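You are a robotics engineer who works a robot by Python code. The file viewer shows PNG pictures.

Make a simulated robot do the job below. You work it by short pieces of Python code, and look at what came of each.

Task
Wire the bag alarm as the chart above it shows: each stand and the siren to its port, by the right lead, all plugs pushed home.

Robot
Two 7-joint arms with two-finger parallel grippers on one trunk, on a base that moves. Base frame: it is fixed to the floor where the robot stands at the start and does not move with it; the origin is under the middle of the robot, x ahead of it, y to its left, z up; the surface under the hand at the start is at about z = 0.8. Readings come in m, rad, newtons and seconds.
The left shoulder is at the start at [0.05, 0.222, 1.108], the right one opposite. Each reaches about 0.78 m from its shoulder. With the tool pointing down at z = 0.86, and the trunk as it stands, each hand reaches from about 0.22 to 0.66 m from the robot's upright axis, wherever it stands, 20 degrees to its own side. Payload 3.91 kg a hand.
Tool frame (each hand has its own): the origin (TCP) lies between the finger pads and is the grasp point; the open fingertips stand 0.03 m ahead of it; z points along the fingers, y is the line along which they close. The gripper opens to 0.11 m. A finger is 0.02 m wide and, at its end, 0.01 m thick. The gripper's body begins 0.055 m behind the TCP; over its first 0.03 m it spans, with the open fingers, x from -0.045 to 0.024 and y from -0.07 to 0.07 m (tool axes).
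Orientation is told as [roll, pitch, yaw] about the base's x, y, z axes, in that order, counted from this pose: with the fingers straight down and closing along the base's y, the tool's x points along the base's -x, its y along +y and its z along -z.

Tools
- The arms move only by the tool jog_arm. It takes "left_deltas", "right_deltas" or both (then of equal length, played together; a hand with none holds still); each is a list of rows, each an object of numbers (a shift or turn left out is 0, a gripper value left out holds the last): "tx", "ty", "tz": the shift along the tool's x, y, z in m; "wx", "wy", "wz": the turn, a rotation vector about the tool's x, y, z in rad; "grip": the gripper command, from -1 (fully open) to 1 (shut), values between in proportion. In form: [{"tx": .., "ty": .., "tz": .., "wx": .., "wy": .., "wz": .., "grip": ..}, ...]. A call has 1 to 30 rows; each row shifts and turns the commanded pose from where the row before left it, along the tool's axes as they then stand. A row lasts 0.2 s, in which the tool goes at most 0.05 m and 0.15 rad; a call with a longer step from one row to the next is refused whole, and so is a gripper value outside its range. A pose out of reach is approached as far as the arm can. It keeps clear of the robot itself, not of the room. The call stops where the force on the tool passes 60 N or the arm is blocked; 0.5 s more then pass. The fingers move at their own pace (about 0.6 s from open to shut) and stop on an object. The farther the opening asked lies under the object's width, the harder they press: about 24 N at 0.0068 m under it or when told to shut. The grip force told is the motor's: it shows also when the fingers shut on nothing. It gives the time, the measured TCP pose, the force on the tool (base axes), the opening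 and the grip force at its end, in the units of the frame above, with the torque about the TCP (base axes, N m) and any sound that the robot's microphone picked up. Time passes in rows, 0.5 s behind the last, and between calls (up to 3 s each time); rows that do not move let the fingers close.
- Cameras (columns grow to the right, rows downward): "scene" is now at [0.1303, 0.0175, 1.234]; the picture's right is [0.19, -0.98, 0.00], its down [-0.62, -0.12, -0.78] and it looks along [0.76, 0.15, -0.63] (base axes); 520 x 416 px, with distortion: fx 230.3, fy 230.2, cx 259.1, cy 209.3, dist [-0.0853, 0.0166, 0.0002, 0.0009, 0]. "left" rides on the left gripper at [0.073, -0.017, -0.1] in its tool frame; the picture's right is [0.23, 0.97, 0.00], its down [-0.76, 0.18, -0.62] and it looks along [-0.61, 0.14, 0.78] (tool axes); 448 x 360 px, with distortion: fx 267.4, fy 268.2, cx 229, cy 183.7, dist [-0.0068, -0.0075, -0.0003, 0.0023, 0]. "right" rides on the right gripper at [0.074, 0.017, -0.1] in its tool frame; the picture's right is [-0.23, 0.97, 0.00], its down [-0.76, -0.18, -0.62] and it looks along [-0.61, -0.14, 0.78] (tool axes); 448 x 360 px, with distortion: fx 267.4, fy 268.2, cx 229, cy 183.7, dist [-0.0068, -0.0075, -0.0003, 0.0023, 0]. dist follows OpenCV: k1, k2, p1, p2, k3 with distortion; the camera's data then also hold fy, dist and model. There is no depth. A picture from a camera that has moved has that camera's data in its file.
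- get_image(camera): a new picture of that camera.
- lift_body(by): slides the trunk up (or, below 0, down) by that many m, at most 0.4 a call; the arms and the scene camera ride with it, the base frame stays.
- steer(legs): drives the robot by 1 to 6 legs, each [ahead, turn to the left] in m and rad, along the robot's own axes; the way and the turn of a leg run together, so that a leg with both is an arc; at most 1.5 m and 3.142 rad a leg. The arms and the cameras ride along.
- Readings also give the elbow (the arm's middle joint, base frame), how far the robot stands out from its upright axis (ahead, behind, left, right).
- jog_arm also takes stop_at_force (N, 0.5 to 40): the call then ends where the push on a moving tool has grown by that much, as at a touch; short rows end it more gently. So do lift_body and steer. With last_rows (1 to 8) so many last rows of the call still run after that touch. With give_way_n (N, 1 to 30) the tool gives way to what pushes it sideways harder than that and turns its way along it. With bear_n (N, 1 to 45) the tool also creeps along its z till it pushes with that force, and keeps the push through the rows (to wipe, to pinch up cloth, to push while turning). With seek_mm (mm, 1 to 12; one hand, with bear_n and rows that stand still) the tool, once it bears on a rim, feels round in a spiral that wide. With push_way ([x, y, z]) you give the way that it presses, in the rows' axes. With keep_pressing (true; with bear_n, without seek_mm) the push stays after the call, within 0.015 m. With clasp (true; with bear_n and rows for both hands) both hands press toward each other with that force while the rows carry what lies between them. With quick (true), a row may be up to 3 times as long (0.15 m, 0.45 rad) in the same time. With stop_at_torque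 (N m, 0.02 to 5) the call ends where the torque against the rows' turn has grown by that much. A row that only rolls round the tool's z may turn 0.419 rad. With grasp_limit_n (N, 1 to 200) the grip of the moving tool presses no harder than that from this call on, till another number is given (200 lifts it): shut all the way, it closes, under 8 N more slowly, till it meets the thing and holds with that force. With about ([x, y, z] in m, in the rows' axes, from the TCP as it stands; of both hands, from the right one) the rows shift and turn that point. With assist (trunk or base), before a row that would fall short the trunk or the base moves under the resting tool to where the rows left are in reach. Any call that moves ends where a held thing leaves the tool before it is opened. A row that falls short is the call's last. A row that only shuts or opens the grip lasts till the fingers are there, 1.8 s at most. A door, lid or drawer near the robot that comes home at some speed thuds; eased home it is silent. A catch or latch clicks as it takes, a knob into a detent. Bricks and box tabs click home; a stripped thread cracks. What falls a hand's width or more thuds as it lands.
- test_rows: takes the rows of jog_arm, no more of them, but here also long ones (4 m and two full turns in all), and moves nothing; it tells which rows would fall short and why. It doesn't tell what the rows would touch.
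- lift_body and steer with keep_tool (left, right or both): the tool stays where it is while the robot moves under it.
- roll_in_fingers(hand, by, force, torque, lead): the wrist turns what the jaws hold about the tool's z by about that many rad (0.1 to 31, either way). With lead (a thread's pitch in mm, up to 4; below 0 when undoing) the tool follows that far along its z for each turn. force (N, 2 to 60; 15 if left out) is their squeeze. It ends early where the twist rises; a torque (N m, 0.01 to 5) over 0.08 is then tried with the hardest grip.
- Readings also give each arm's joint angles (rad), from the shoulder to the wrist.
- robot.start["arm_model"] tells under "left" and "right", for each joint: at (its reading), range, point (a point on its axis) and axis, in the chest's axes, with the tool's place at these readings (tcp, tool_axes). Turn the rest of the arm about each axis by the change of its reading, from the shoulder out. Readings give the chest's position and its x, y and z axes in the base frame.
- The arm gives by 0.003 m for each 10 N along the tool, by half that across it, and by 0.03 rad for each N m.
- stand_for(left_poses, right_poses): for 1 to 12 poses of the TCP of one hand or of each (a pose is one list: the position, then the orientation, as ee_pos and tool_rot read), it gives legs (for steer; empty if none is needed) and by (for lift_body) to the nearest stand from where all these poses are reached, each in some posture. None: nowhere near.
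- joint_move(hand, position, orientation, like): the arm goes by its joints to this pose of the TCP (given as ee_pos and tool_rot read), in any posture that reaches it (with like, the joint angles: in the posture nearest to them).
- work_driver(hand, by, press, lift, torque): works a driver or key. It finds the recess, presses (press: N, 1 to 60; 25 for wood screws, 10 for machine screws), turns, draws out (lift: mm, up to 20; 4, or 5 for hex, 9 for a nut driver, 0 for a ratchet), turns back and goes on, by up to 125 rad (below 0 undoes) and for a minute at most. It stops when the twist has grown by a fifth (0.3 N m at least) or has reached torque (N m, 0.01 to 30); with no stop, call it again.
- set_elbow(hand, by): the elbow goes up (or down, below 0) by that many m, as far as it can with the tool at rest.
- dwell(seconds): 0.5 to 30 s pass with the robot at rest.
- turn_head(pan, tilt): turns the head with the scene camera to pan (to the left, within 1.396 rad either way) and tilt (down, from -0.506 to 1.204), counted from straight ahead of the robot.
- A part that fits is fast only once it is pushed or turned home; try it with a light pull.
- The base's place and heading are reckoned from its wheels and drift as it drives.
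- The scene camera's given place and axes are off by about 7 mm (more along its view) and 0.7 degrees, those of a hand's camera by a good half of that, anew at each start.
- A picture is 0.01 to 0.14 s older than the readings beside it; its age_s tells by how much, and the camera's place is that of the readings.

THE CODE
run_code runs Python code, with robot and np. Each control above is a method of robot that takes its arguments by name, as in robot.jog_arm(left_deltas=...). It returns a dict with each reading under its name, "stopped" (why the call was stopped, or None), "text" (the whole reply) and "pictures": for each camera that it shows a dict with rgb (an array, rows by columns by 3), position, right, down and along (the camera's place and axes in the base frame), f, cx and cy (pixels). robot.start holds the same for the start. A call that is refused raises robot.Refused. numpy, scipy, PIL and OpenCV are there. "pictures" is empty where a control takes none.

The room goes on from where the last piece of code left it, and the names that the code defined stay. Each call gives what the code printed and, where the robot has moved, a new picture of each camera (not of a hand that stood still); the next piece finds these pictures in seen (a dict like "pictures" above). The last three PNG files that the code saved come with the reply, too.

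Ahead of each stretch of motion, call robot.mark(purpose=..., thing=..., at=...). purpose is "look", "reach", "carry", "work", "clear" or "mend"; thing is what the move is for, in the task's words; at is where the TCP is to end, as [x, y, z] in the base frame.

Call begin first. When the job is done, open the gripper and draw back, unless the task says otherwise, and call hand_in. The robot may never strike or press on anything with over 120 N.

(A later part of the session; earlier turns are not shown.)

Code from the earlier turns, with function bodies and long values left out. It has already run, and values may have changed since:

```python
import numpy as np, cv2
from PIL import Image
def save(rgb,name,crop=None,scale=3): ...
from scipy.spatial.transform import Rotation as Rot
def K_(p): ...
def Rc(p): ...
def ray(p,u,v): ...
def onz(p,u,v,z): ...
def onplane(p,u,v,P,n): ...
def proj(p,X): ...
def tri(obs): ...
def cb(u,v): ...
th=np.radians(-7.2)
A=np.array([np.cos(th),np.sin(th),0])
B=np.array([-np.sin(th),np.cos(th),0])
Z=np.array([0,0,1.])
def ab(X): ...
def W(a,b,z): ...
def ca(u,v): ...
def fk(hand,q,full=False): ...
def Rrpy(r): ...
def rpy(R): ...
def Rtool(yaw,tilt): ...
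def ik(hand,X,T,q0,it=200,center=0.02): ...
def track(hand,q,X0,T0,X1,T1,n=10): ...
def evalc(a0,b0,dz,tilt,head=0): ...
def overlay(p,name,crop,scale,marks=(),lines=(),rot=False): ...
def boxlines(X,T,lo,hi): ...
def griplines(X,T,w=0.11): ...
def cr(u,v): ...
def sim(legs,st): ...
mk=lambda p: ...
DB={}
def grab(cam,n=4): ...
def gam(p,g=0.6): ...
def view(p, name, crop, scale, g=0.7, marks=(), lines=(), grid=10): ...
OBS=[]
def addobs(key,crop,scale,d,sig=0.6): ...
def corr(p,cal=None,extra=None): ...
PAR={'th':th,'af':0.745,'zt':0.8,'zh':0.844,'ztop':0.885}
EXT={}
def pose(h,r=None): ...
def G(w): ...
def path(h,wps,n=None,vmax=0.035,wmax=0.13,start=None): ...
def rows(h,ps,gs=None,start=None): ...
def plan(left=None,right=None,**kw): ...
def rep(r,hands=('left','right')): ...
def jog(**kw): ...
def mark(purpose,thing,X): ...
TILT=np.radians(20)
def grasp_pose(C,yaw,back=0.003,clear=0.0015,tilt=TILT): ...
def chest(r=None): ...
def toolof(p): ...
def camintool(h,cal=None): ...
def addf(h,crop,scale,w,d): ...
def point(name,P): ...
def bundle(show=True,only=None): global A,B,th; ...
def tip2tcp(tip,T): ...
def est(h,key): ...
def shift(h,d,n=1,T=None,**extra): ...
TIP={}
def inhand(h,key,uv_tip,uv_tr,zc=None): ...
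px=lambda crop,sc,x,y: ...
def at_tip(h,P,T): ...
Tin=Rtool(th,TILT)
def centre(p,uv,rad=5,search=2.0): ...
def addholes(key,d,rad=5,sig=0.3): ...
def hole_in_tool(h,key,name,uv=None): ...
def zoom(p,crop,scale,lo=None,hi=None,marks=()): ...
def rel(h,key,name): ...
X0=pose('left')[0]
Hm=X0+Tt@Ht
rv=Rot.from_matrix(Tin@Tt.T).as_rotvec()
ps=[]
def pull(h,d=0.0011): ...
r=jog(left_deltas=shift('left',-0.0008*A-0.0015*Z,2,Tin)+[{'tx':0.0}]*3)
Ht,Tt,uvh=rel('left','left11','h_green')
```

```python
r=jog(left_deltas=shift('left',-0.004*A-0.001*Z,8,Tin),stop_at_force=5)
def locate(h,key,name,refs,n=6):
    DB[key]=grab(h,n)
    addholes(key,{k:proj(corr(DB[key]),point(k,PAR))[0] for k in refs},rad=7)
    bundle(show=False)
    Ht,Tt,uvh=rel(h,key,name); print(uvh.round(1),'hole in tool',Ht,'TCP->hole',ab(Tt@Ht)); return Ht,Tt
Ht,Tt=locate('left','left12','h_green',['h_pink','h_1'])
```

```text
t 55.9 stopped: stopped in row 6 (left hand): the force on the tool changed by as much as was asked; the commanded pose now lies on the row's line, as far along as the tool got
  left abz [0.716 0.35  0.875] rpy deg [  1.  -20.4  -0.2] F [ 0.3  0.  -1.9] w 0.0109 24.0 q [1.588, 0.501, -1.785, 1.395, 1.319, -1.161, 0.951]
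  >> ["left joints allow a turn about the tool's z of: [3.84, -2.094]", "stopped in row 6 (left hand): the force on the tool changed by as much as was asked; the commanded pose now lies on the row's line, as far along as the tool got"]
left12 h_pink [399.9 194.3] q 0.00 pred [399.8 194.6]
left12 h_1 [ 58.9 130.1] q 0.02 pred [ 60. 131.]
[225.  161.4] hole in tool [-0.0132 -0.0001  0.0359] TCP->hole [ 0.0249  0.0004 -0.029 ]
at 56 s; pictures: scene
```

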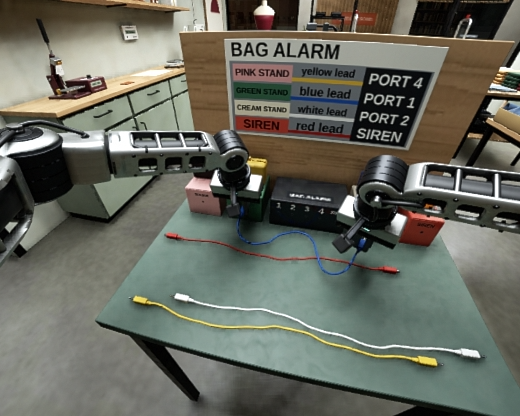

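```python
print({k:round(PAR[k],4) for k in PAR if k[:2]=='b_' or k in('zh','zt','af','th','Wb')})
Tin=Rtool(th,TILT)
AX=np.array([-np.cos(TILT),0,np.sin(TILT)])   # plug axis in tool
UP=np.array([-np.sin(TILT),0,-np.cos(TILT)])
TIP['right']=np.array([-0.0273,0,0.0393])-0.0004*UP
XR=at_tip('right',point('h_1',PAR)-0.007*A,Tin)
XL0=pose('left')[0]; XR0=pose('right')[0]
Xg,Tg=grasp_pose(point('p_redL',PAR),th+np.pi/2)
HLr=Xg+0.055*Z
mark('clear','blue lead, left plug',XL0+0.03*Z)
r=jog(left_deltas=[{'grip':G(0.036)}])
kw=plan(left=[(XL0+0.025*Z-0.008*A,Tin),(W(0.655,0.44,0.912),Rtool(th+np.radians(48),TILT)),(HLr,Tg)],
        right=[(W(0.665,0.19,0.882),Rtool(th-np.radians(6),TILT)),(XR-0.012*A,Tin),(XR,Tin)])
print(len(kw['left_deltas']),robot.test_rows(**kw)['text'])
for h in('left','right'):
    X,T=pose(h);o=[]
    for d in kw[h+'_deltas']:
        X=X+T@[d['tx'],d['ty'],d['tz']];T=T@Rot.from_rotvec([d['wx'],d['wy'],d['wz']]).as_matrix();o.append(round(ab(X)[1],2))
    print(h,[float(v) for v in o])
```

```text
{'th': np.float64(-0.1287), 'af': np.float64(0.7406), 'zt': np.float64(0.8008), 'zh': np.float64(0.8462), 'b_pink': np.float64(0.4704), 'b_green': np.float64(0.3501), 'b_1': np.float64(0.2561), 'b_2': np.float64(0.22), 'b_3': np.float64(0.1839), 'b_S': np.float64(0.1049), 'b_cream': np.float64(0.0143), 'b_siren': np.float64(-0.1068), 'b_4': np.float64(0.1481), 'Wb': np.float64(0.01)}
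t 56.5 stopped: None
  left abz [0.7151 0.3494 0.8755] rpy deg [  1.  -20.4  -0.2] F [-0.6 -0.1 -0.2] w 0.0358 0.1 q [1.588, 0.501, -1.785, 1.396, 1.319, -1.162, 0.955]
  >> ["left joints allow a turn about the tool's z of: [3.84, -2.094]"]
17 every row is in reach
left [0.35, 0.35, 0.36, 0.37, 0.38, 0.4, 0.41, 0.42, 0.44, 0.45, 0.46, 0.47, 0.48, 0.49, 0.5, 0.5, 0.51]
right [0.07, 0.08, 0.1, 0.11, 0.12, 0.14, 0.15, 0.16, 0.17, 0.19, 0.2, 0.22, 0.23, 0.25, 0.26, 0.26, 0.26]
at 56 s; pictures: scene, left
```

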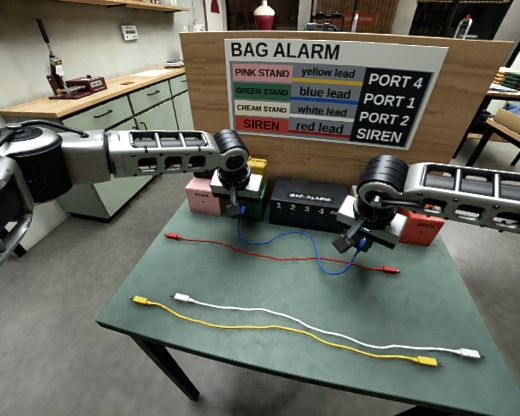

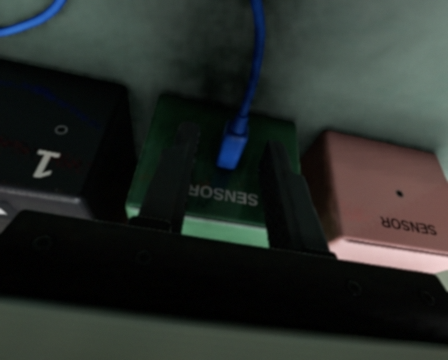

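```python
mark('carry','blue lead, right plug to port 1',XR)
r=jog(**kw); print(ab(XR))
DB['right13']=grab('right',6)
p=corr(DB['right13'])
view(DB['right13'],'c.png',(0,40,448,250),3.4,grid=20,g=0.5,marks=[proj(p,point(k,PAR))[0] for k in('h_1','h_2','h_3','h_4')])
```

```text
t 60.3 stopped: None
  left abz [0.6341 0.5051 0.8888] rpy deg [ -0.2 -19.9  90.2] F [-0.2  0.5  0.5] w 0.0358 0.0 q [1.627, 0.764, -1.794, 1.518, 1.361, -1.616, 2.309]
  right abz [0.6952 0.2553 0.8738] rpy deg [  0.  -19.9  -0.1] F [ 1.   0.6 -0.3] w 0.0112 23.9 q [1.52, -0.028, -1.71, 1.075, -1.876, 1.288, -1.937]
  >> ["left joints allow a turn about the tool's z of: [5.236, -0.698]", "right joints allow a turn about the tool's z of: [5.236, -1.047]"]
[0.6945 0.2561 0.8741]
at 60 s; pictures: scene, right, left, c.png
```

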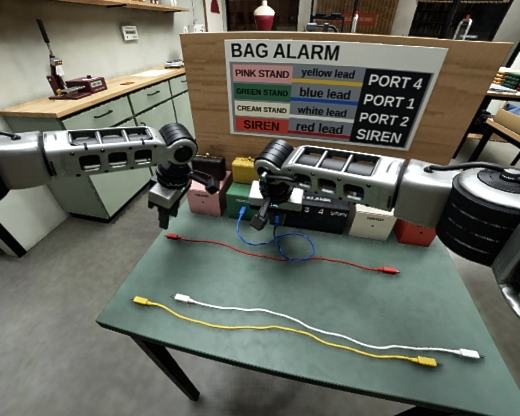

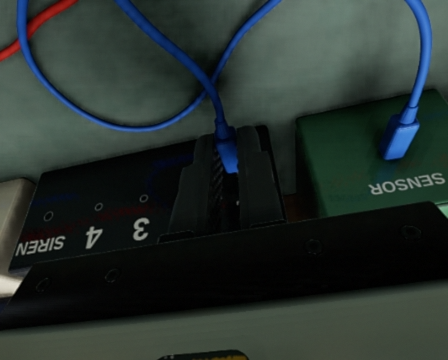

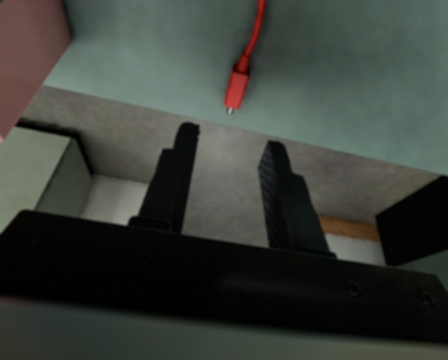

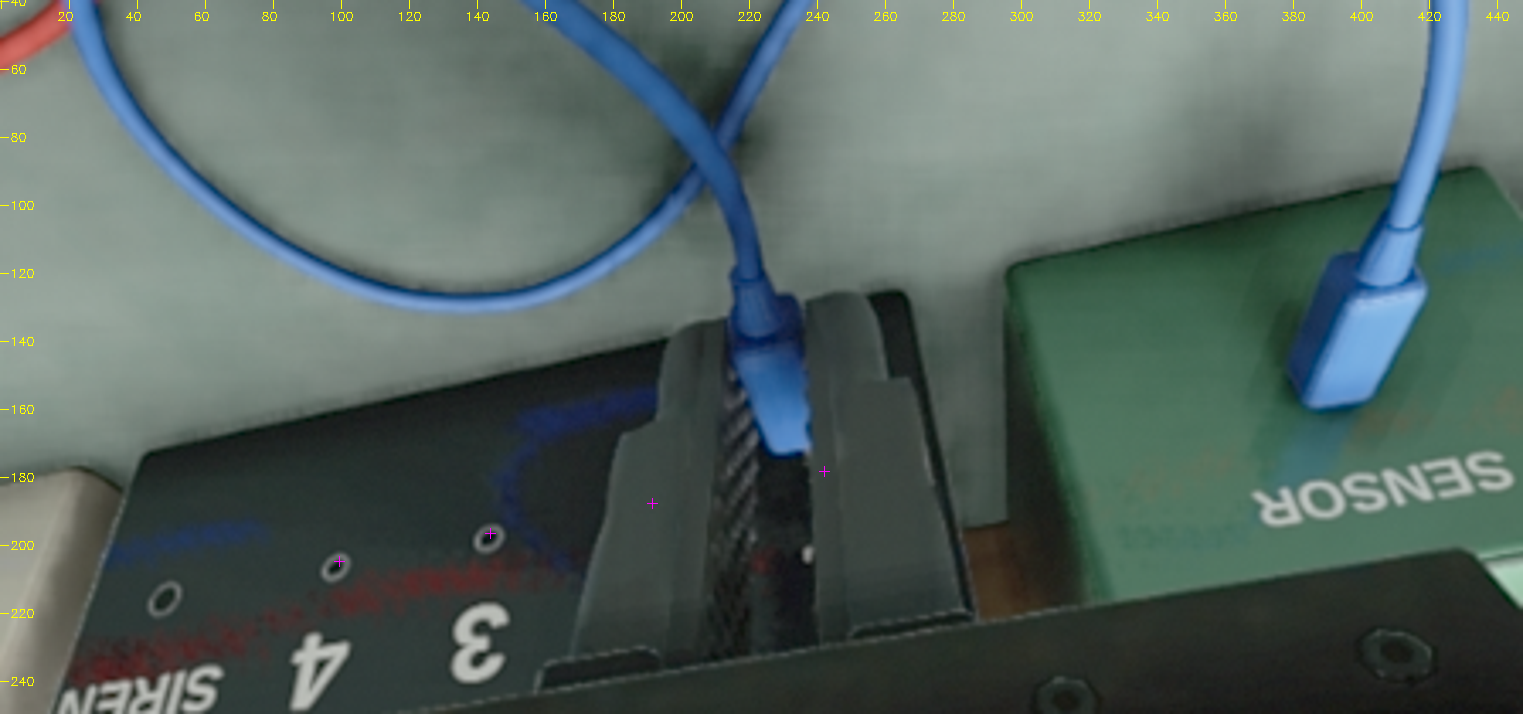

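```python
addholes('right13',{'h_3':px((0,40),3.4,488,538),'h_4':px((0,40),3.4,335,567),'h_S':px((0,40),3.4,164,599)},rad=7)
addobs('right13',(0,40),3.4,{'B_boxR':(141,453),'B_boxL':(907,288),'B_greenR':(1005,264),'B_greenL':(1480,164)},1.0)
bundle(only=[])
Ht,Tt,uvh=rel('right','right13','h_1'); print(uvh,Ht,'tip->hole',ab(Tt@(Ht-TIP['right'])),np.degrees(rpy(Tt)-[0,0,th]),EXT['right13'])
print('tip px',proj(camintool('right'),TIP['right']))
inhand('right','right5',px((160,70),7,548,733),px((160,70),7,470,510)) if False else None
Image.fromarray(np.hstack([zoom(DB[k],(208,116,252,186),10,hi=140,marks=[proj(camintool('right'),TIP['right'])[0]]) for k in('right5','right6','right13')])).save('a.png')
```

```text
right13 h_3 [143.4 197.9] q 0.04 pred [143.7 196.4]
right13 h_4 [ 98.3 206.4] q 0.03 pred [ 99.3 204.7]
right13 h_S [ 48.  215.8] q 0.03 pred [ 49.2 214.1]
cost 74.9 n 234
th=-0.1291(1.2) af=0.7404(0.4) zt=0.8010(0.5) zh=0.8463(0.5) ztop=0.8856(0.6) b_pink=0.4705(1.1) b_green=0.3502(0.9) b_1=0.2563(0.9) b_2=0.2203(0.9) b_3=0.1843(0.9) b_S=0.1050(1.0) b_cream=0.0147(1.2) b_siren=-0.1063(1.3) b_4=0.1481(0.9) Lb=0.0279(0.5) Wb=0.0100(0.6) Lp=0.0149(0.6) fw=0.0095(0.1) fz=0.0306(0.6) fy=0.0010(0.2)
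scene [ 0.0038 -0.001   0.0005  0.0017 -0.0085 -0.0005]
left [-0.0014 -0.0028  0.0005  0.0018 -0.0041  0.004 ]
right [ 0.0002 -0.0001 -0.0028 -0.0054 -0.0004 -0.0024]
  resid scene1 T_sirenL [ 2.6 -0. ]
  resid left2 T_greenL [-0.3 -2. ]
  resid left2 B_pinkR [ 2.1 -1.3]
[241.611  179.5634] [-0.0337  0.001   0.0418] tip->hole [0.0069 0.001  0.0002] [ -0.151  -19.886   -0.0967] [-0.0002  0.0002 -0.0005 -0.0013 -0.0005 -0.0003]
tip px [[238.1854 174.1427]]
at 60 s; pictures: a.png
```

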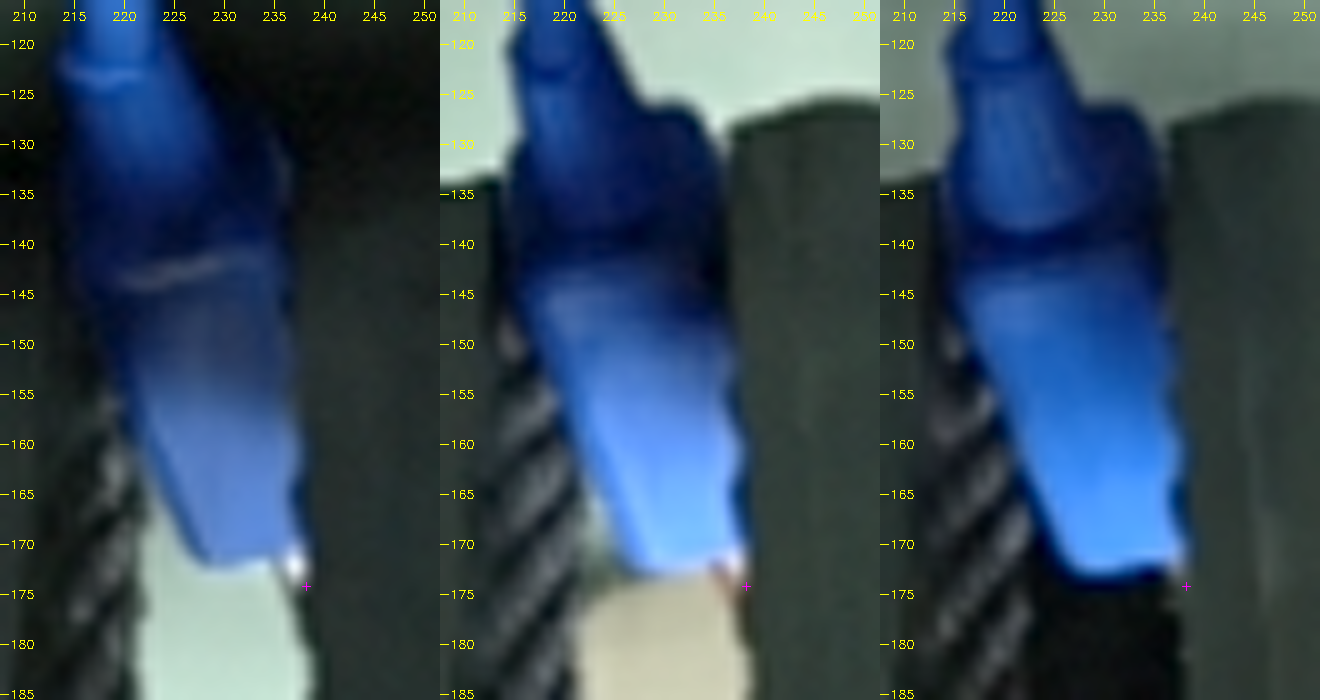

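```python
print('home px',proj(camintool('right'),TIP['right']-0.0127*AX))
Tin=Rtool(th,TILT)
def push(h,d,Tt,depth,force,step=0.002):
    da,db,dz=ab(d); X0=pose(h)[0]
    first=max(0,min(0.003,da-0.003))
    rw=shift(h,first*A+db*B+dz*Z,1,Tt); L=da-first+depth; n=int(np.ceil(L/step))
    rw+=shift(h,L*A,n,Tt)
    r=jog(**{h+'_deltas':rw},stop_at_force=force)
    print('rows',len(rw),'moved',ab(pose(h)[0]-X0),'moment',r[h+'_moment']); return r
d=Tt@(Ht-TIP['right'])
mark('work','blue lead, right plug into port 1',pose('right')[0]+d+0.0127*A)
r=push('right',d,Tt,0.0127+0.003,9)
Ht,Tt=locate('right','right14','h_1',['h_3','h_4','h_S'])
print('tip->hole',ab(Tt@(Ht-TIP['right'])))
Image.fromarray(np.hstack([zoom(DB[k],(208,116,252,186),10,hi=140) for k in('right13','right14')])).save('a.png')
```

```text
home px [[234.3637 163.0776]]
t 62.8 stopped: stopped in row 10 (right hand): the force on the tool changed by as much as was asked; the commanded pose now lies on the row's line, as far along as the tool got
  right abz [0.7083 0.257  0.8743] rpy deg [ -0.2 -19.6  -0.2] F [-0.4 -0.5 -0.7] w 0.0112 24.4 q [1.515, -0.065, -1.703, 0.974, -1.859, 1.281, -2.004]
  >> ["right joints allow a turn about the tool's z of: [5.236, -0.873]", "stopped in row 10 (right hand): the force on the tool changed by as much as was asked; the commanded pose now lies on the row's line, as far along as the tool got"]
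rows 11 moved [0.0132 0.0015 0.0005] moment [-0.02, 0.02, -0.01]
right14 h_3 [132.1 188.2] q 0.03 pred [132.1 186.4]
right14 h_4 [ 84.9 197.5] q 0.02 pred [ 84.6 195.7]
right14 h_S [ 32.7 207.6] q 0.05 pred [ 32.1 206. ]
[236.4 167.8] hole in tool [-0.0201  0.0003  0.0371] TCP->hole [ 0.0314  0.0001 -0.0282]
tip->hole [-0.0075  0.0003  0.0001]
at 63 s; pictures: scene, right, a.png
```

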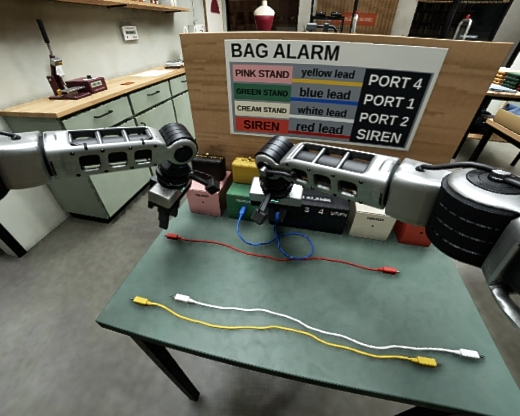

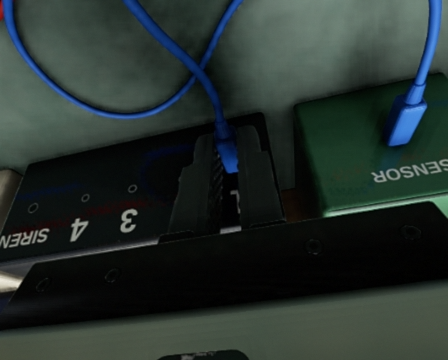

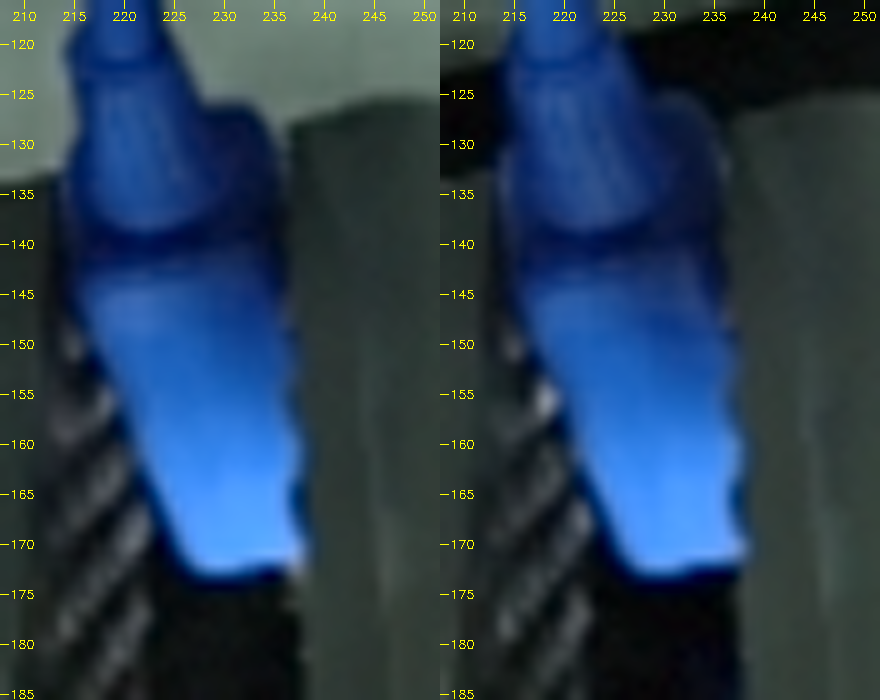

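```python
r=jog(right_deltas=shift('right',0.0105*A,7,Tt),stop_at_force=20)
Ht,Tt=locate('right','right15','h_1',['h_3','h_4','h_S'])
print('tip->hole',ab(Tt@(Ht-TIP['right'])))
Image.fromarray(np.hstack([zoom(DB[k],(208,116,252,186),10,hi=140) for k in('right14','right15')])).save('a.png')
```

```text
t 64.4 stopped: None
  right abz [0.713  0.2582 0.8742] rpy deg [ -0.3 -19.3  -0.1] F [-13.9  -4.3   1.4] w 0.0112 23.5 q [1.511, -0.086, -1.7, 0.92, -1.847, 1.279, -2.037]
  >> ["right joints allow a turn about the tool's z of: [5.411, -0.873]", 'heard: snap']
right15 h_3 [128.9 185.1] q 0.03 pred [128.6 184.1]
right15 h_4 [ 81.  194.4] q 0.04 pred [ 80.7 193.6]
right15 h_S [ 28.2 204.8] q 0.03 pred [ 27.8 204.1]
[234.8 164.1] hole in tool [-0.0163  0.      0.0358] TCP->hole [ 0.0272 -0.0003 -0.0284]
tip->hole [-0.0115  0.0001  0.    ]
at 64 s; pictures: scene, right, a.png
```

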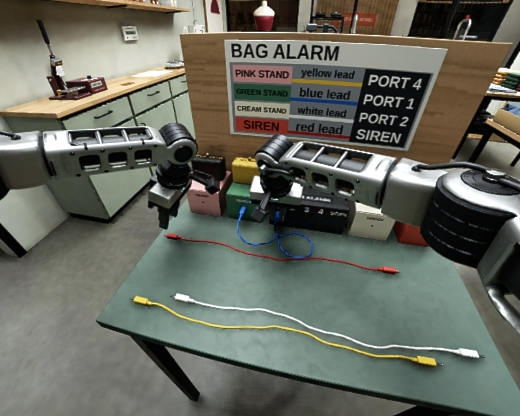

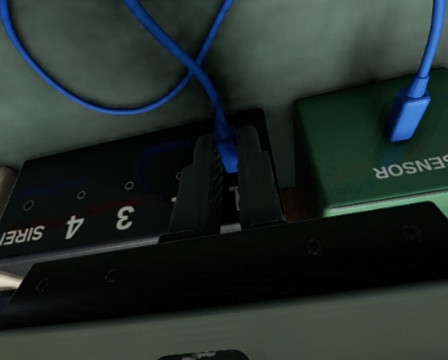

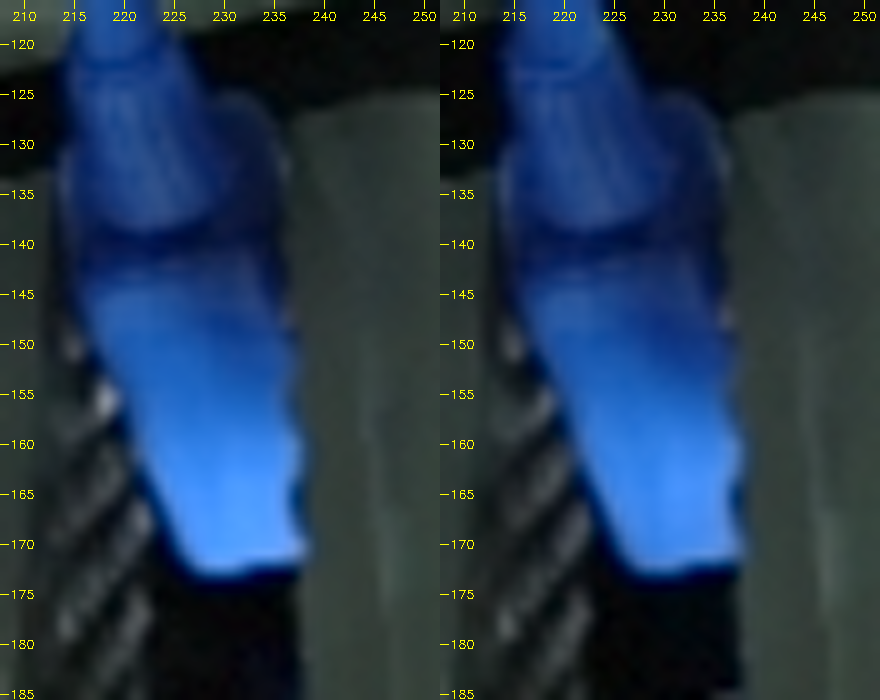

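```python
r=jog(right_deltas=shift('right',0.003*A-0.0005*B,2,Tt),stop_at_force=10)
Ht,Tt=locate('right','right16','h_1',['h_3','h_4','h_S'])
print('tip->hole',ab(Tt@(Ht-TIP['right'])))
```

```text
t 65.0 stopped: None
  right abz [0.7131 0.2582 0.8743] rpy deg [ -0.3 -19.   -0.3] F [-18.9  -5.6   1.8] w 0.0112 23.6 q [1.51, -0.089, -1.7, 0.909, -1.843, 1.281, -2.046]
  >> ["right joints allow a turn about the tool's z of: [5.236, -0.873]"]
right16 h_3 [128.9 185. ] q 0.02 pred [126.7 182.8]
right16 h_4 [ 81.  194.3] q 0.05 pred [ 78.9 192.2]
right16 h_S [ 28.3 204.7] q 0.02 pred [ 26.1 202.7]
[234.  164.3] hole in tool [-0.0165 -0.0005  0.0362] TCP->hole [ 0.0274 -0.0008 -0.0289]
tip->hole [-0.0112 -0.0004 -0.0002]
at 65 s; pictures: scene
```

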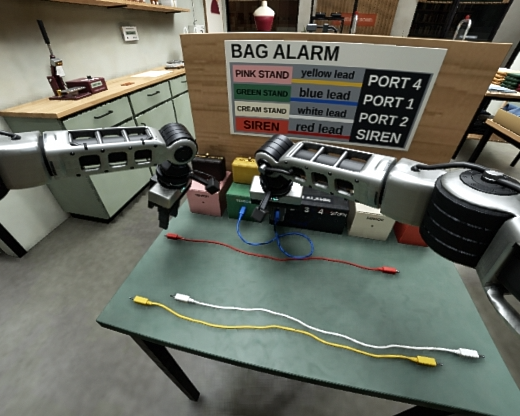

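```python
r=jog(right_deltas=shift('right',-0.007*A,2,Tt)+shift('right',-0.004*A,4,Tt)+[{'tx':0.0}]*2,stop_at_force=23)
print(r.get('right_mean force'))
Ht,Tt=locate('right','right17','h_1',['h_3','h_4','h_S'])
print('tip->hole',ab(Tt@(Ht-TIP['right'])))
```

```text
t 66.8 stopped: None
  right abz [0.7122 0.257  0.8735] rpy deg [ -0.1 -20.3  -0.2] F [ 2.3  1.5 -0.1] w 0.0111 24.6 q [1.515, -0.065, -1.707, 0.965, -1.866, 1.267, -2.007]
  >> ["right joints allow a turn about the tool's z of: [5.236, -0.873]"]
[2.26, 1.23, -0.04]
right17 h_3 [128.7 185.6] q 0.04 pred [126.4 183.4]
right17 h_4 [ 80.6 195.2] q 0.03 pred [ 78.3 193. ]
right17 h_S [ 27.5 205.7] q 0.07 pred [ 25.1 203.7]
[234.  164.6] hole in tool [-0.0166 -0.0006  0.0361] TCP->hole [ 0.0281 -0.0007 -0.0281]
tip->hole [-0.0112 -0.0005 -0.0003]
at 67 s; pictures: scene
```

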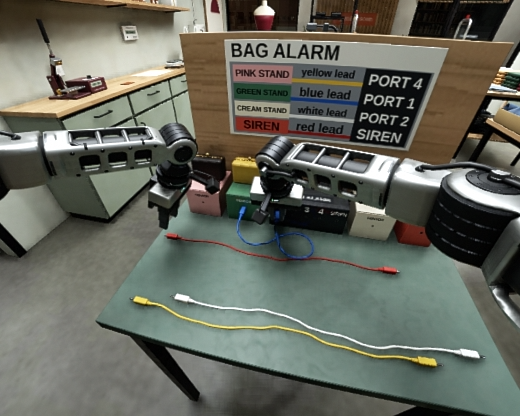

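```python
XR0=pose('right')[0]
Xg,Tg=grasp_pose(point('p_redR',PAR),th-np.pi/2); HRr=Xg+0.055*Z
mark('clear','blue lead, right plug',XR0+0.03*Z)
r=jog(right_deltas=[{'grip':G(0.036)}])
kw=plan(right=[(XR0+0.028*Z-0.008*A,Tin),(W(0.655,0.13,0.915),Rtool(th-np.radians(42),TILT)),(HRr,Tg)])
print(robot.test_rows(**kw)['text'])
mark('reach','red lead, right plug',HRr)
r=jog(**kw)
for c in ('left','right','scene'): DB[c+'18']=grab(c,6)
mk=lambda k,n:[proj(corr(DB[k]),point(f+'_'+n,PAR))[0] for f in('tf','tr')]
view(DB['left18'],'b.png',(190,30,290,130),9,grid=10,marks=mk('left18','redL'))
view(DB['right18'],'c.png',(170,30,270,130),9,grid=10)
```

```text
t 67.3 stopped: None
  right abz [0.7119 0.2558 0.8737] rpy deg [ -0.1 -20.   -0.1] F [-0.4 -0.1 -0.3] w 0.0362 0.1 q [1.515, -0.063, -1.705, 0.969, -1.862, 1.272, -2.007]
  >> ["right joints allow a turn about the tool's z of: [5.236, -0.873]"]
every row is in reach
t 71.2 stopped: None
  right abz [ 0.6401 -0.0069  0.8881] rpy deg [ -0.1 -19.9 -90. ] F [ 0.2  0.1 -0.3] w 0.0362 0.0 q [1.564, 0.567, -1.705, 1.503, -1.763, 1.721, -0.607]
  >> ["right joints allow a turn about the tool's z of: [3.665, -2.269]"]
at 71 s; pictures: scene, right, b.png, c.png
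```

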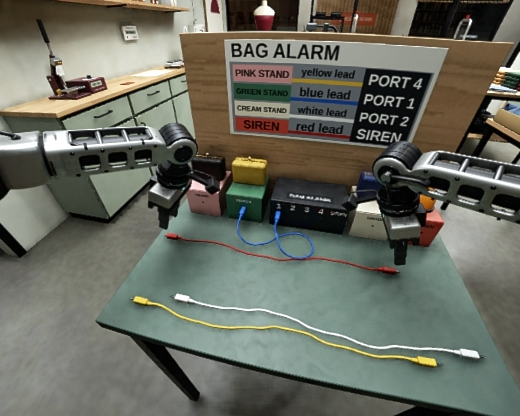

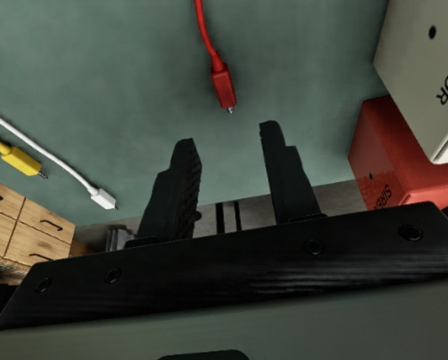

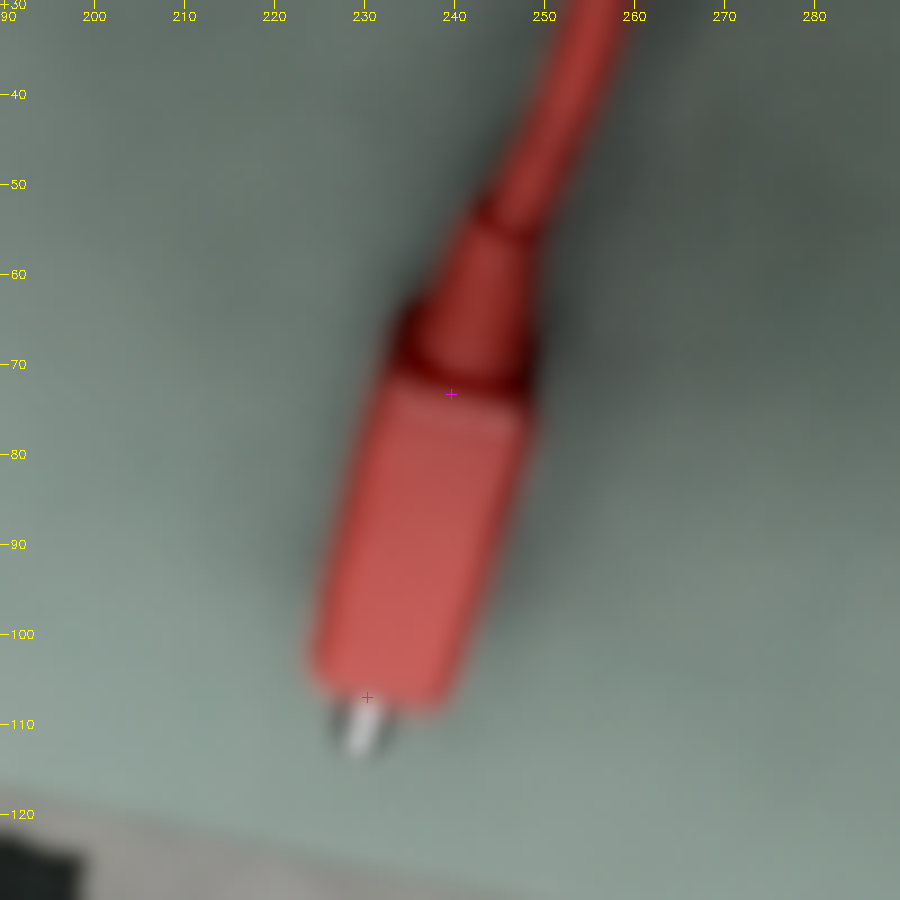

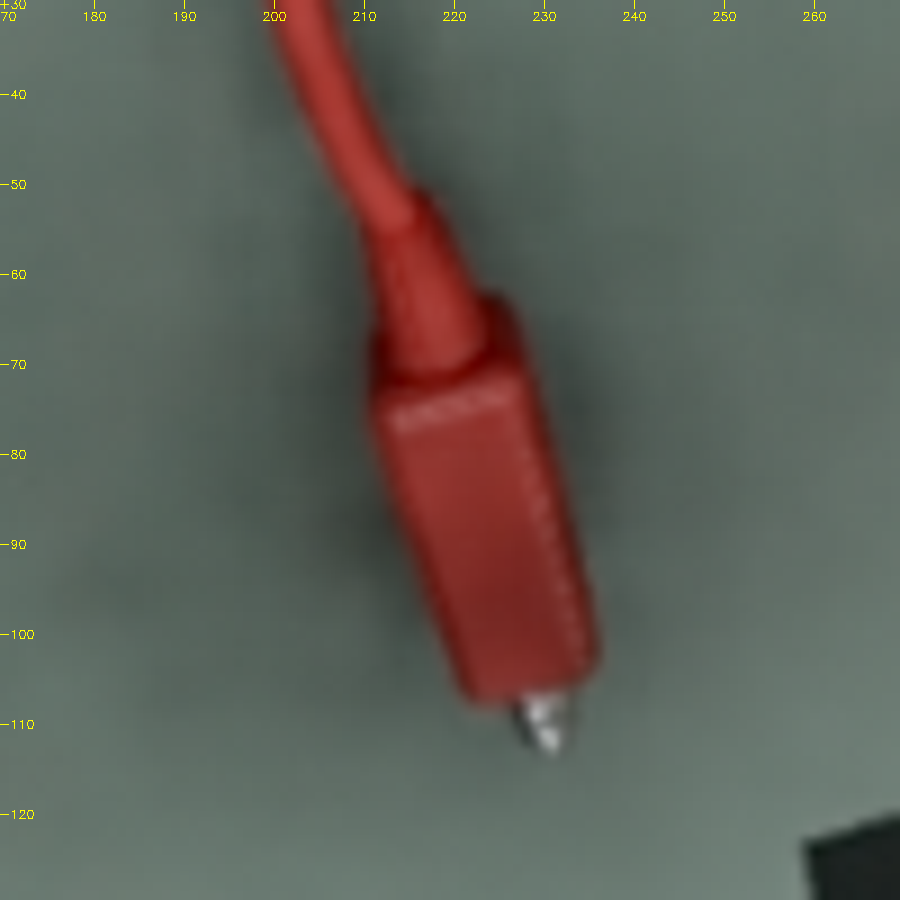

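```python
addobs('left18',(190,30),9,{'tf_redL':(372,700),'tr_redL':(456,402)},0.7)
addobs('right18',(170,30),9,{'tf_redR':(531,692),'tr_redR':(455,400)},0.7)
addholes('right18',{'h_cream':(432,33)},rad=9,sig=0.5)
# prune near-duplicate contact pictures to keep the fit quick
OBS[:]=[o for o in OBS if o[0] not in('left9','left11','left12','right15','right16')]
bundle(only=['red'])
ZG=0.8326
def go_grasp(keys,names,back=0.003):
    kw={}; out={}
    for h in keys:
        C=point('p_'+names[h],PAR); yaw=th+PAR['py_'+names[h]]
        X,T=grasp_pose(C,yaw,back); X[2]=ZG; out[h]=X
        st=est(h,keys[h]); st=(np.r_[st[0][:2],(st[0][2]+pose(h)[0][2])/2],st[1])
        ps,gs=path(h,[(X+0.02*Z,T),(X,T)],n=6,start=st)
        ps+=[ps[-1]]*3; gs=[None]*4+[G(0.03),G(0.024),G(0.016),1,1]
        kw[h+'_deltas']=rows(h,ps,gs,start=st)
    return kw,out
kw,out=go_grasp({'left':'left18','right':'right18'},{'left':'redL','right':'redR'})
mark('reach','red lead, both plugs',out['left'])
r=jog(**kw); print([ab(v) for v in out.values()])
for c in ('left','right'): DB[c+'19']=grab(c,8); print(c,ab(toolof(DB[c+'19'])[0]))
Image.fromarray(np.hstack([zoom(DB[k],c,10,hi=150) for k,c in(('left19',(212,112,256,186)),('right19',(208,112,252,186)))])).save('a.png')
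```

```text
right18 h_cream [431.9  32. ] q 0.00 pred [432.5  28.2]
cost 74.7 n 244
th=-0.1290(1.1) af=0.7407(0.4) zt=0.8013(0.6) zh=0.8466(0.5) ztop=0.8859(0.6) b_pink=0.4706(1.1) b_green=0.3502(0.9) b_1=0.2562(0.8) b_2=0.2201(0.9) b_3=0.1842(0.8) b_S=0.1049(0.9) b_cream=0.0138(1.0) b_siren=-0.1062(1.2) b_4=0.1481(0.9) pa_redL=0.6335(0.6) pb_redL=0.5192(1.1) pa_redR=0.6395(0.5) pb_redR=-0.0209(1.1) Lb=0.0279(0.4) Wb=0.0097(0.6) Lp=0.0149(0.6) fw=0.0095(0.1) fz=0.0308(0.6) fy=0.0012(0.2) py_redL=1.5881(19.8) py_redR=-1.5930(24.3)
scene [ 0.0043 -0.0009  0.0001  0.0008 -0.0077 -0.0004]
left [-0.0015 -0.0029 -0.      0.0028 -0.0043  0.0049]
right [ 0.0002 -0.0005 -0.0033 -0.0035 -0.0002 -0.0032]
  resid scene1 T_sirenL [ 2.4 -0. ]
  resid left2 T_greenL [-0.3 -2. ]
  resid left2 B_pinkR [ 2.1 -1.3]
t 73.9 stopped: None
  left abz [0.6335 0.5074 0.8324] rpy deg [ -0.2 -20.1  91. ] F [ 0.1  0.3 -0.4] w 0.0109 23.8 q [1.508, 0.737, -1.813, 1.463, 1.293, -1.52, 2.339]
  right abz [ 0.6411 -0.0074  0.8328] rpy deg [  0.2 -19.9 -91. ] F [-0.5 -0.1  0.2] w 0.0108 24.4 q [1.466, 0.543, -1.745, 1.452, -1.833, 1.621, -0.583]
  >> ["left joints allow a turn about the tool's z of: [5.236, -0.698]", "right joints allow a turn about the tool's z of: [3.665, -2.443]"]
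[array([0.6337, 0.5059, 0.8326]), array([ 0.6397, -0.0076,  0.8326])]
left [0.6326 0.5075 0.8319]
right [ 0.6408 -0.0078  0.8329]
at 74 s; pictures: scene, right, left, a.png
```

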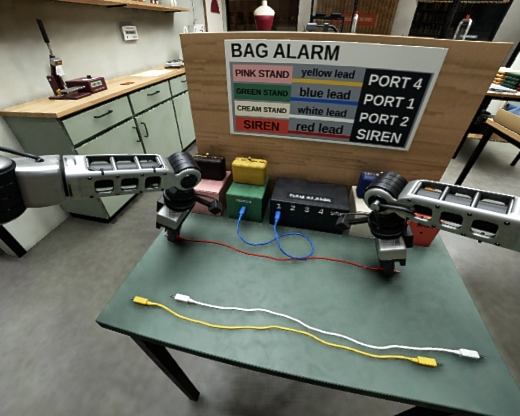

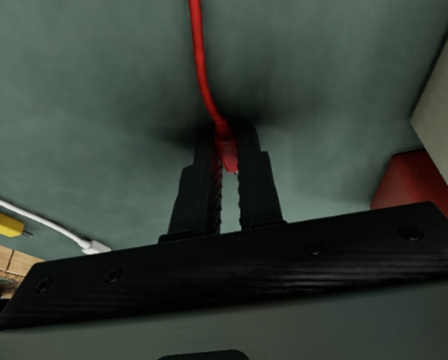

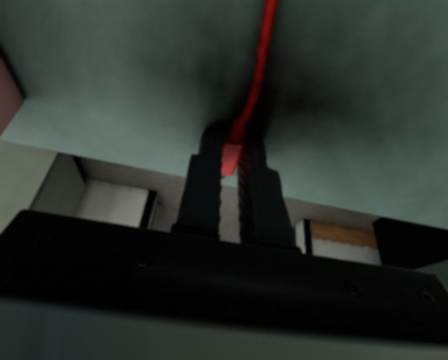

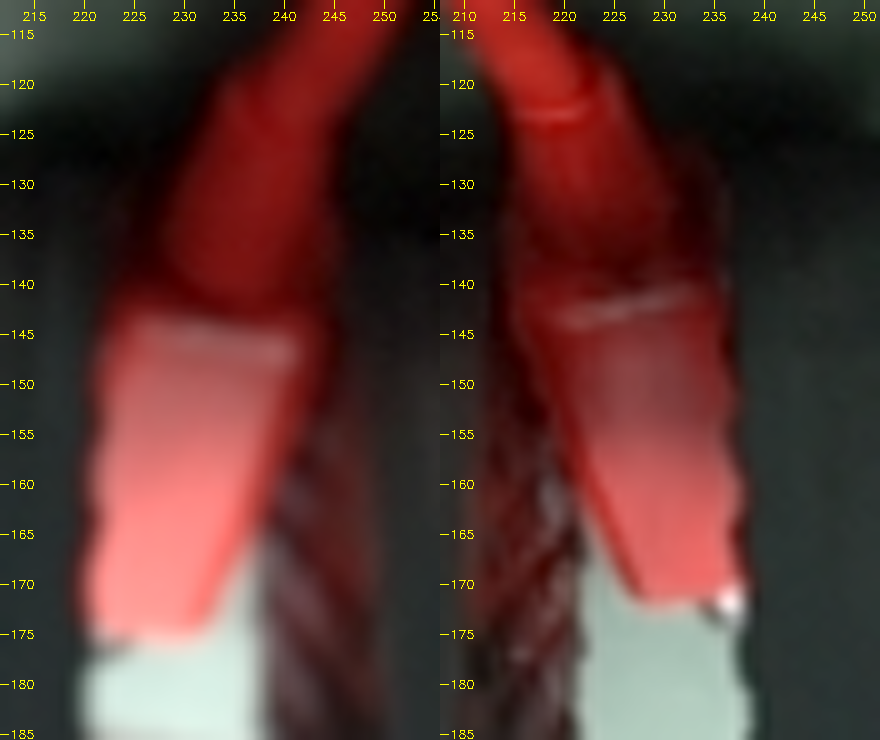

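```python
def TRtool(h,uv,z):
    return onplane(camintool(h),*uv,UP*(0.8104-z),UP)
zref={'left':(toolof(DB['left5'])[0][2]+0.8342)/2,'right':(toolof(DB['right5'])[0][2]+0.8325)/2}; print(zref)
REF=[('left',(234.9,138.2),zref['left'],'left10','h_green'),('right',(226.7,142.4),zref['right'],'right17','h_1')]
def offs():
    o={}
    for h,uv,z,key,name in REF:
        d=rel(h,key,name)[0]-TRtool(h,uv,z)*[1,0,1]; o.setdefault(h,[]).append(d)
        print(h,key,'along %.4f up %.4f y %.4f'%(d@AX,d@UP,d[1]))
    return {h:np.mean(v,0) for h,v in o.items()}
OF=offs()
FACE={}
def setface(h,key,uv,zee):
    z=(toolof(DB[key])[0][2]+zee)/2; tr=TRtool(h,uv,z); FACE[h]=tr*[1,0,1]+OF[h]*[1,0.5,1]
    print(h,'z',round(z,4),'tr',tr,'face',FACE[h]); return z
zL=setface('left','left19',(232.8,145.5),0.8324); zR=setface('right','right19',(226.5,142.3),0.8328)
Tin=Rtool(th,TILT)
def pre(h,name,gap): return point(name,PAR)-gap*A-Tin@FACE[h]
XL=pre('left','h_S',0.017); XR=pre('right','h_siren',0.017)
XL0=pose('left')[0]; XR0=pose('right')[0]
kw=plan(left=[(XL0+0.035*Z-0.02*B-0.01*A,Rtool(th+np.radians(85),TILT)),(W(0.57,0.33,0.89),Rtool(th+np.radians(50),TILT)),(W(0.60,0.16,0.89),Rtool(th+np.radians(12),TILT)),(XL-0.02*A+0.003*Z,Tin),(XL,Tin)],
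        right=[(XR0+0.03*Z,Rtool(th-np.radians(85),TILT)),(W(0.615,-0.06,0.88),Rtool(th-np.radians(45),TILT)),(XR-0.02*A+0.002*Z,Tin),(XR,Tin)])
def trace(kw):
    o={}
    for k in kw:
        h=k[:-7];X,T=pose(h);o[h]=[]
        for d in kw[k]:
            X=X+T@[d.get(a,0) for a in('tx','ty','tz')];T=T@Rot.from_rotvec([d.get(a,0) for a in('wx','wy','wz')]).as_matrix();o[h].append(ab(X+0.03*T[:,2]))
    return o
o=trace(kw); print(len(o['left']),np.linalg.norm(np.array(o['left'])-o['right'],axis=1).round(3),'start',np.linalg.norm(XL0-XR0)+0.02)
print(robot.test_rows(**kw)['text'])
```

```text
{'left': np.float64(0.834072202578748), 'right': np.float64(0.8328298738600849)}
left left10 along 0.0276 up -0.0053 y -0.0000
right right17 along 0.0284 up -0.0058 y -0.0005
left z 0.8321 tr [ 0.0074 -0.0006  0.0204] face [-0.0167 -0.      0.0348]
right z 0.8328 tr [0.0081 0.0007 0.0209] face [-0.0166 -0.0003  0.0361]
17 [0.529 0.512 0.492 0.47  0.446 0.423 0.4   0.376 0.349 0.322 0.296 0.273
 0.252 0.23  0.214 0.211 0.211] start 0.5348573588869058
every row is in reach
at 74 s; pictures: scene
```

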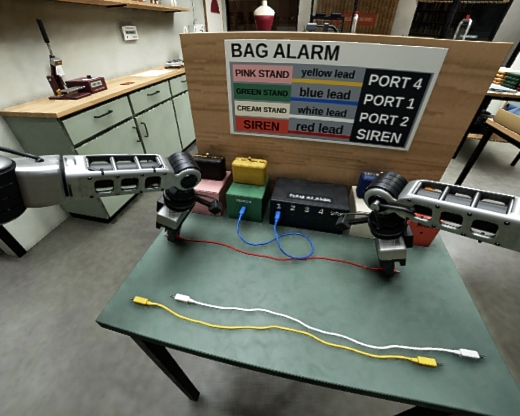

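```python
mark('carry','red lead, plugs to the SIREN port and the siren',XL)
r=jog(**kw); print(ab(XL),ab(XR))
for c in ('left','right'): DB[c+'20']=grab(c,6)
hs=['h_2','h_3','h_4','h_S','h_cream','h_siren']
view(DB['left20'],'b.png',(0,40,448,260),3.4,grid=20,g=0.5,marks=list(proj(corr(DB['left20']),[point(k,PAR) for k in hs])))
view(DB['right20'],'c.png',(0,40,448,260),3.4,grid=20,g=0.5,marks=list(proj(corr(DB['right20']),[point(k,PAR) for k in hs[3:]])))
```

```text
t 77.8 stopped: None
  left abz [0.697  0.1036 0.8723] rpy deg [  0.1 -19.9  -0.1] F [ 0.3  0.1 -0.6] w 0.0109 24.1 q [1.506, -0.215, -1.714, 0.855, 1.293, -1.267, 1.115]
  right abz [ 0.6949 -0.1045  0.8776] rpy deg [  0.2 -20.2  -0.1] F [ 0.5 -0.  -0.8] w 0.0108 23.3 q [1.574, 0.96, -1.763, 1.566, -1.794, 1.101, -2.435]
  >> ["left joints allow a turn about the tool's z of: [4.014, -1.92]", "right joints allow a turn about the tool's z of: [5.411, -0.524]"]
[0.696  0.1049 0.8736] [ 0.6958 -0.106   0.8748]
at 78 s; pictures: scene, right, left, b.png, c.png
```

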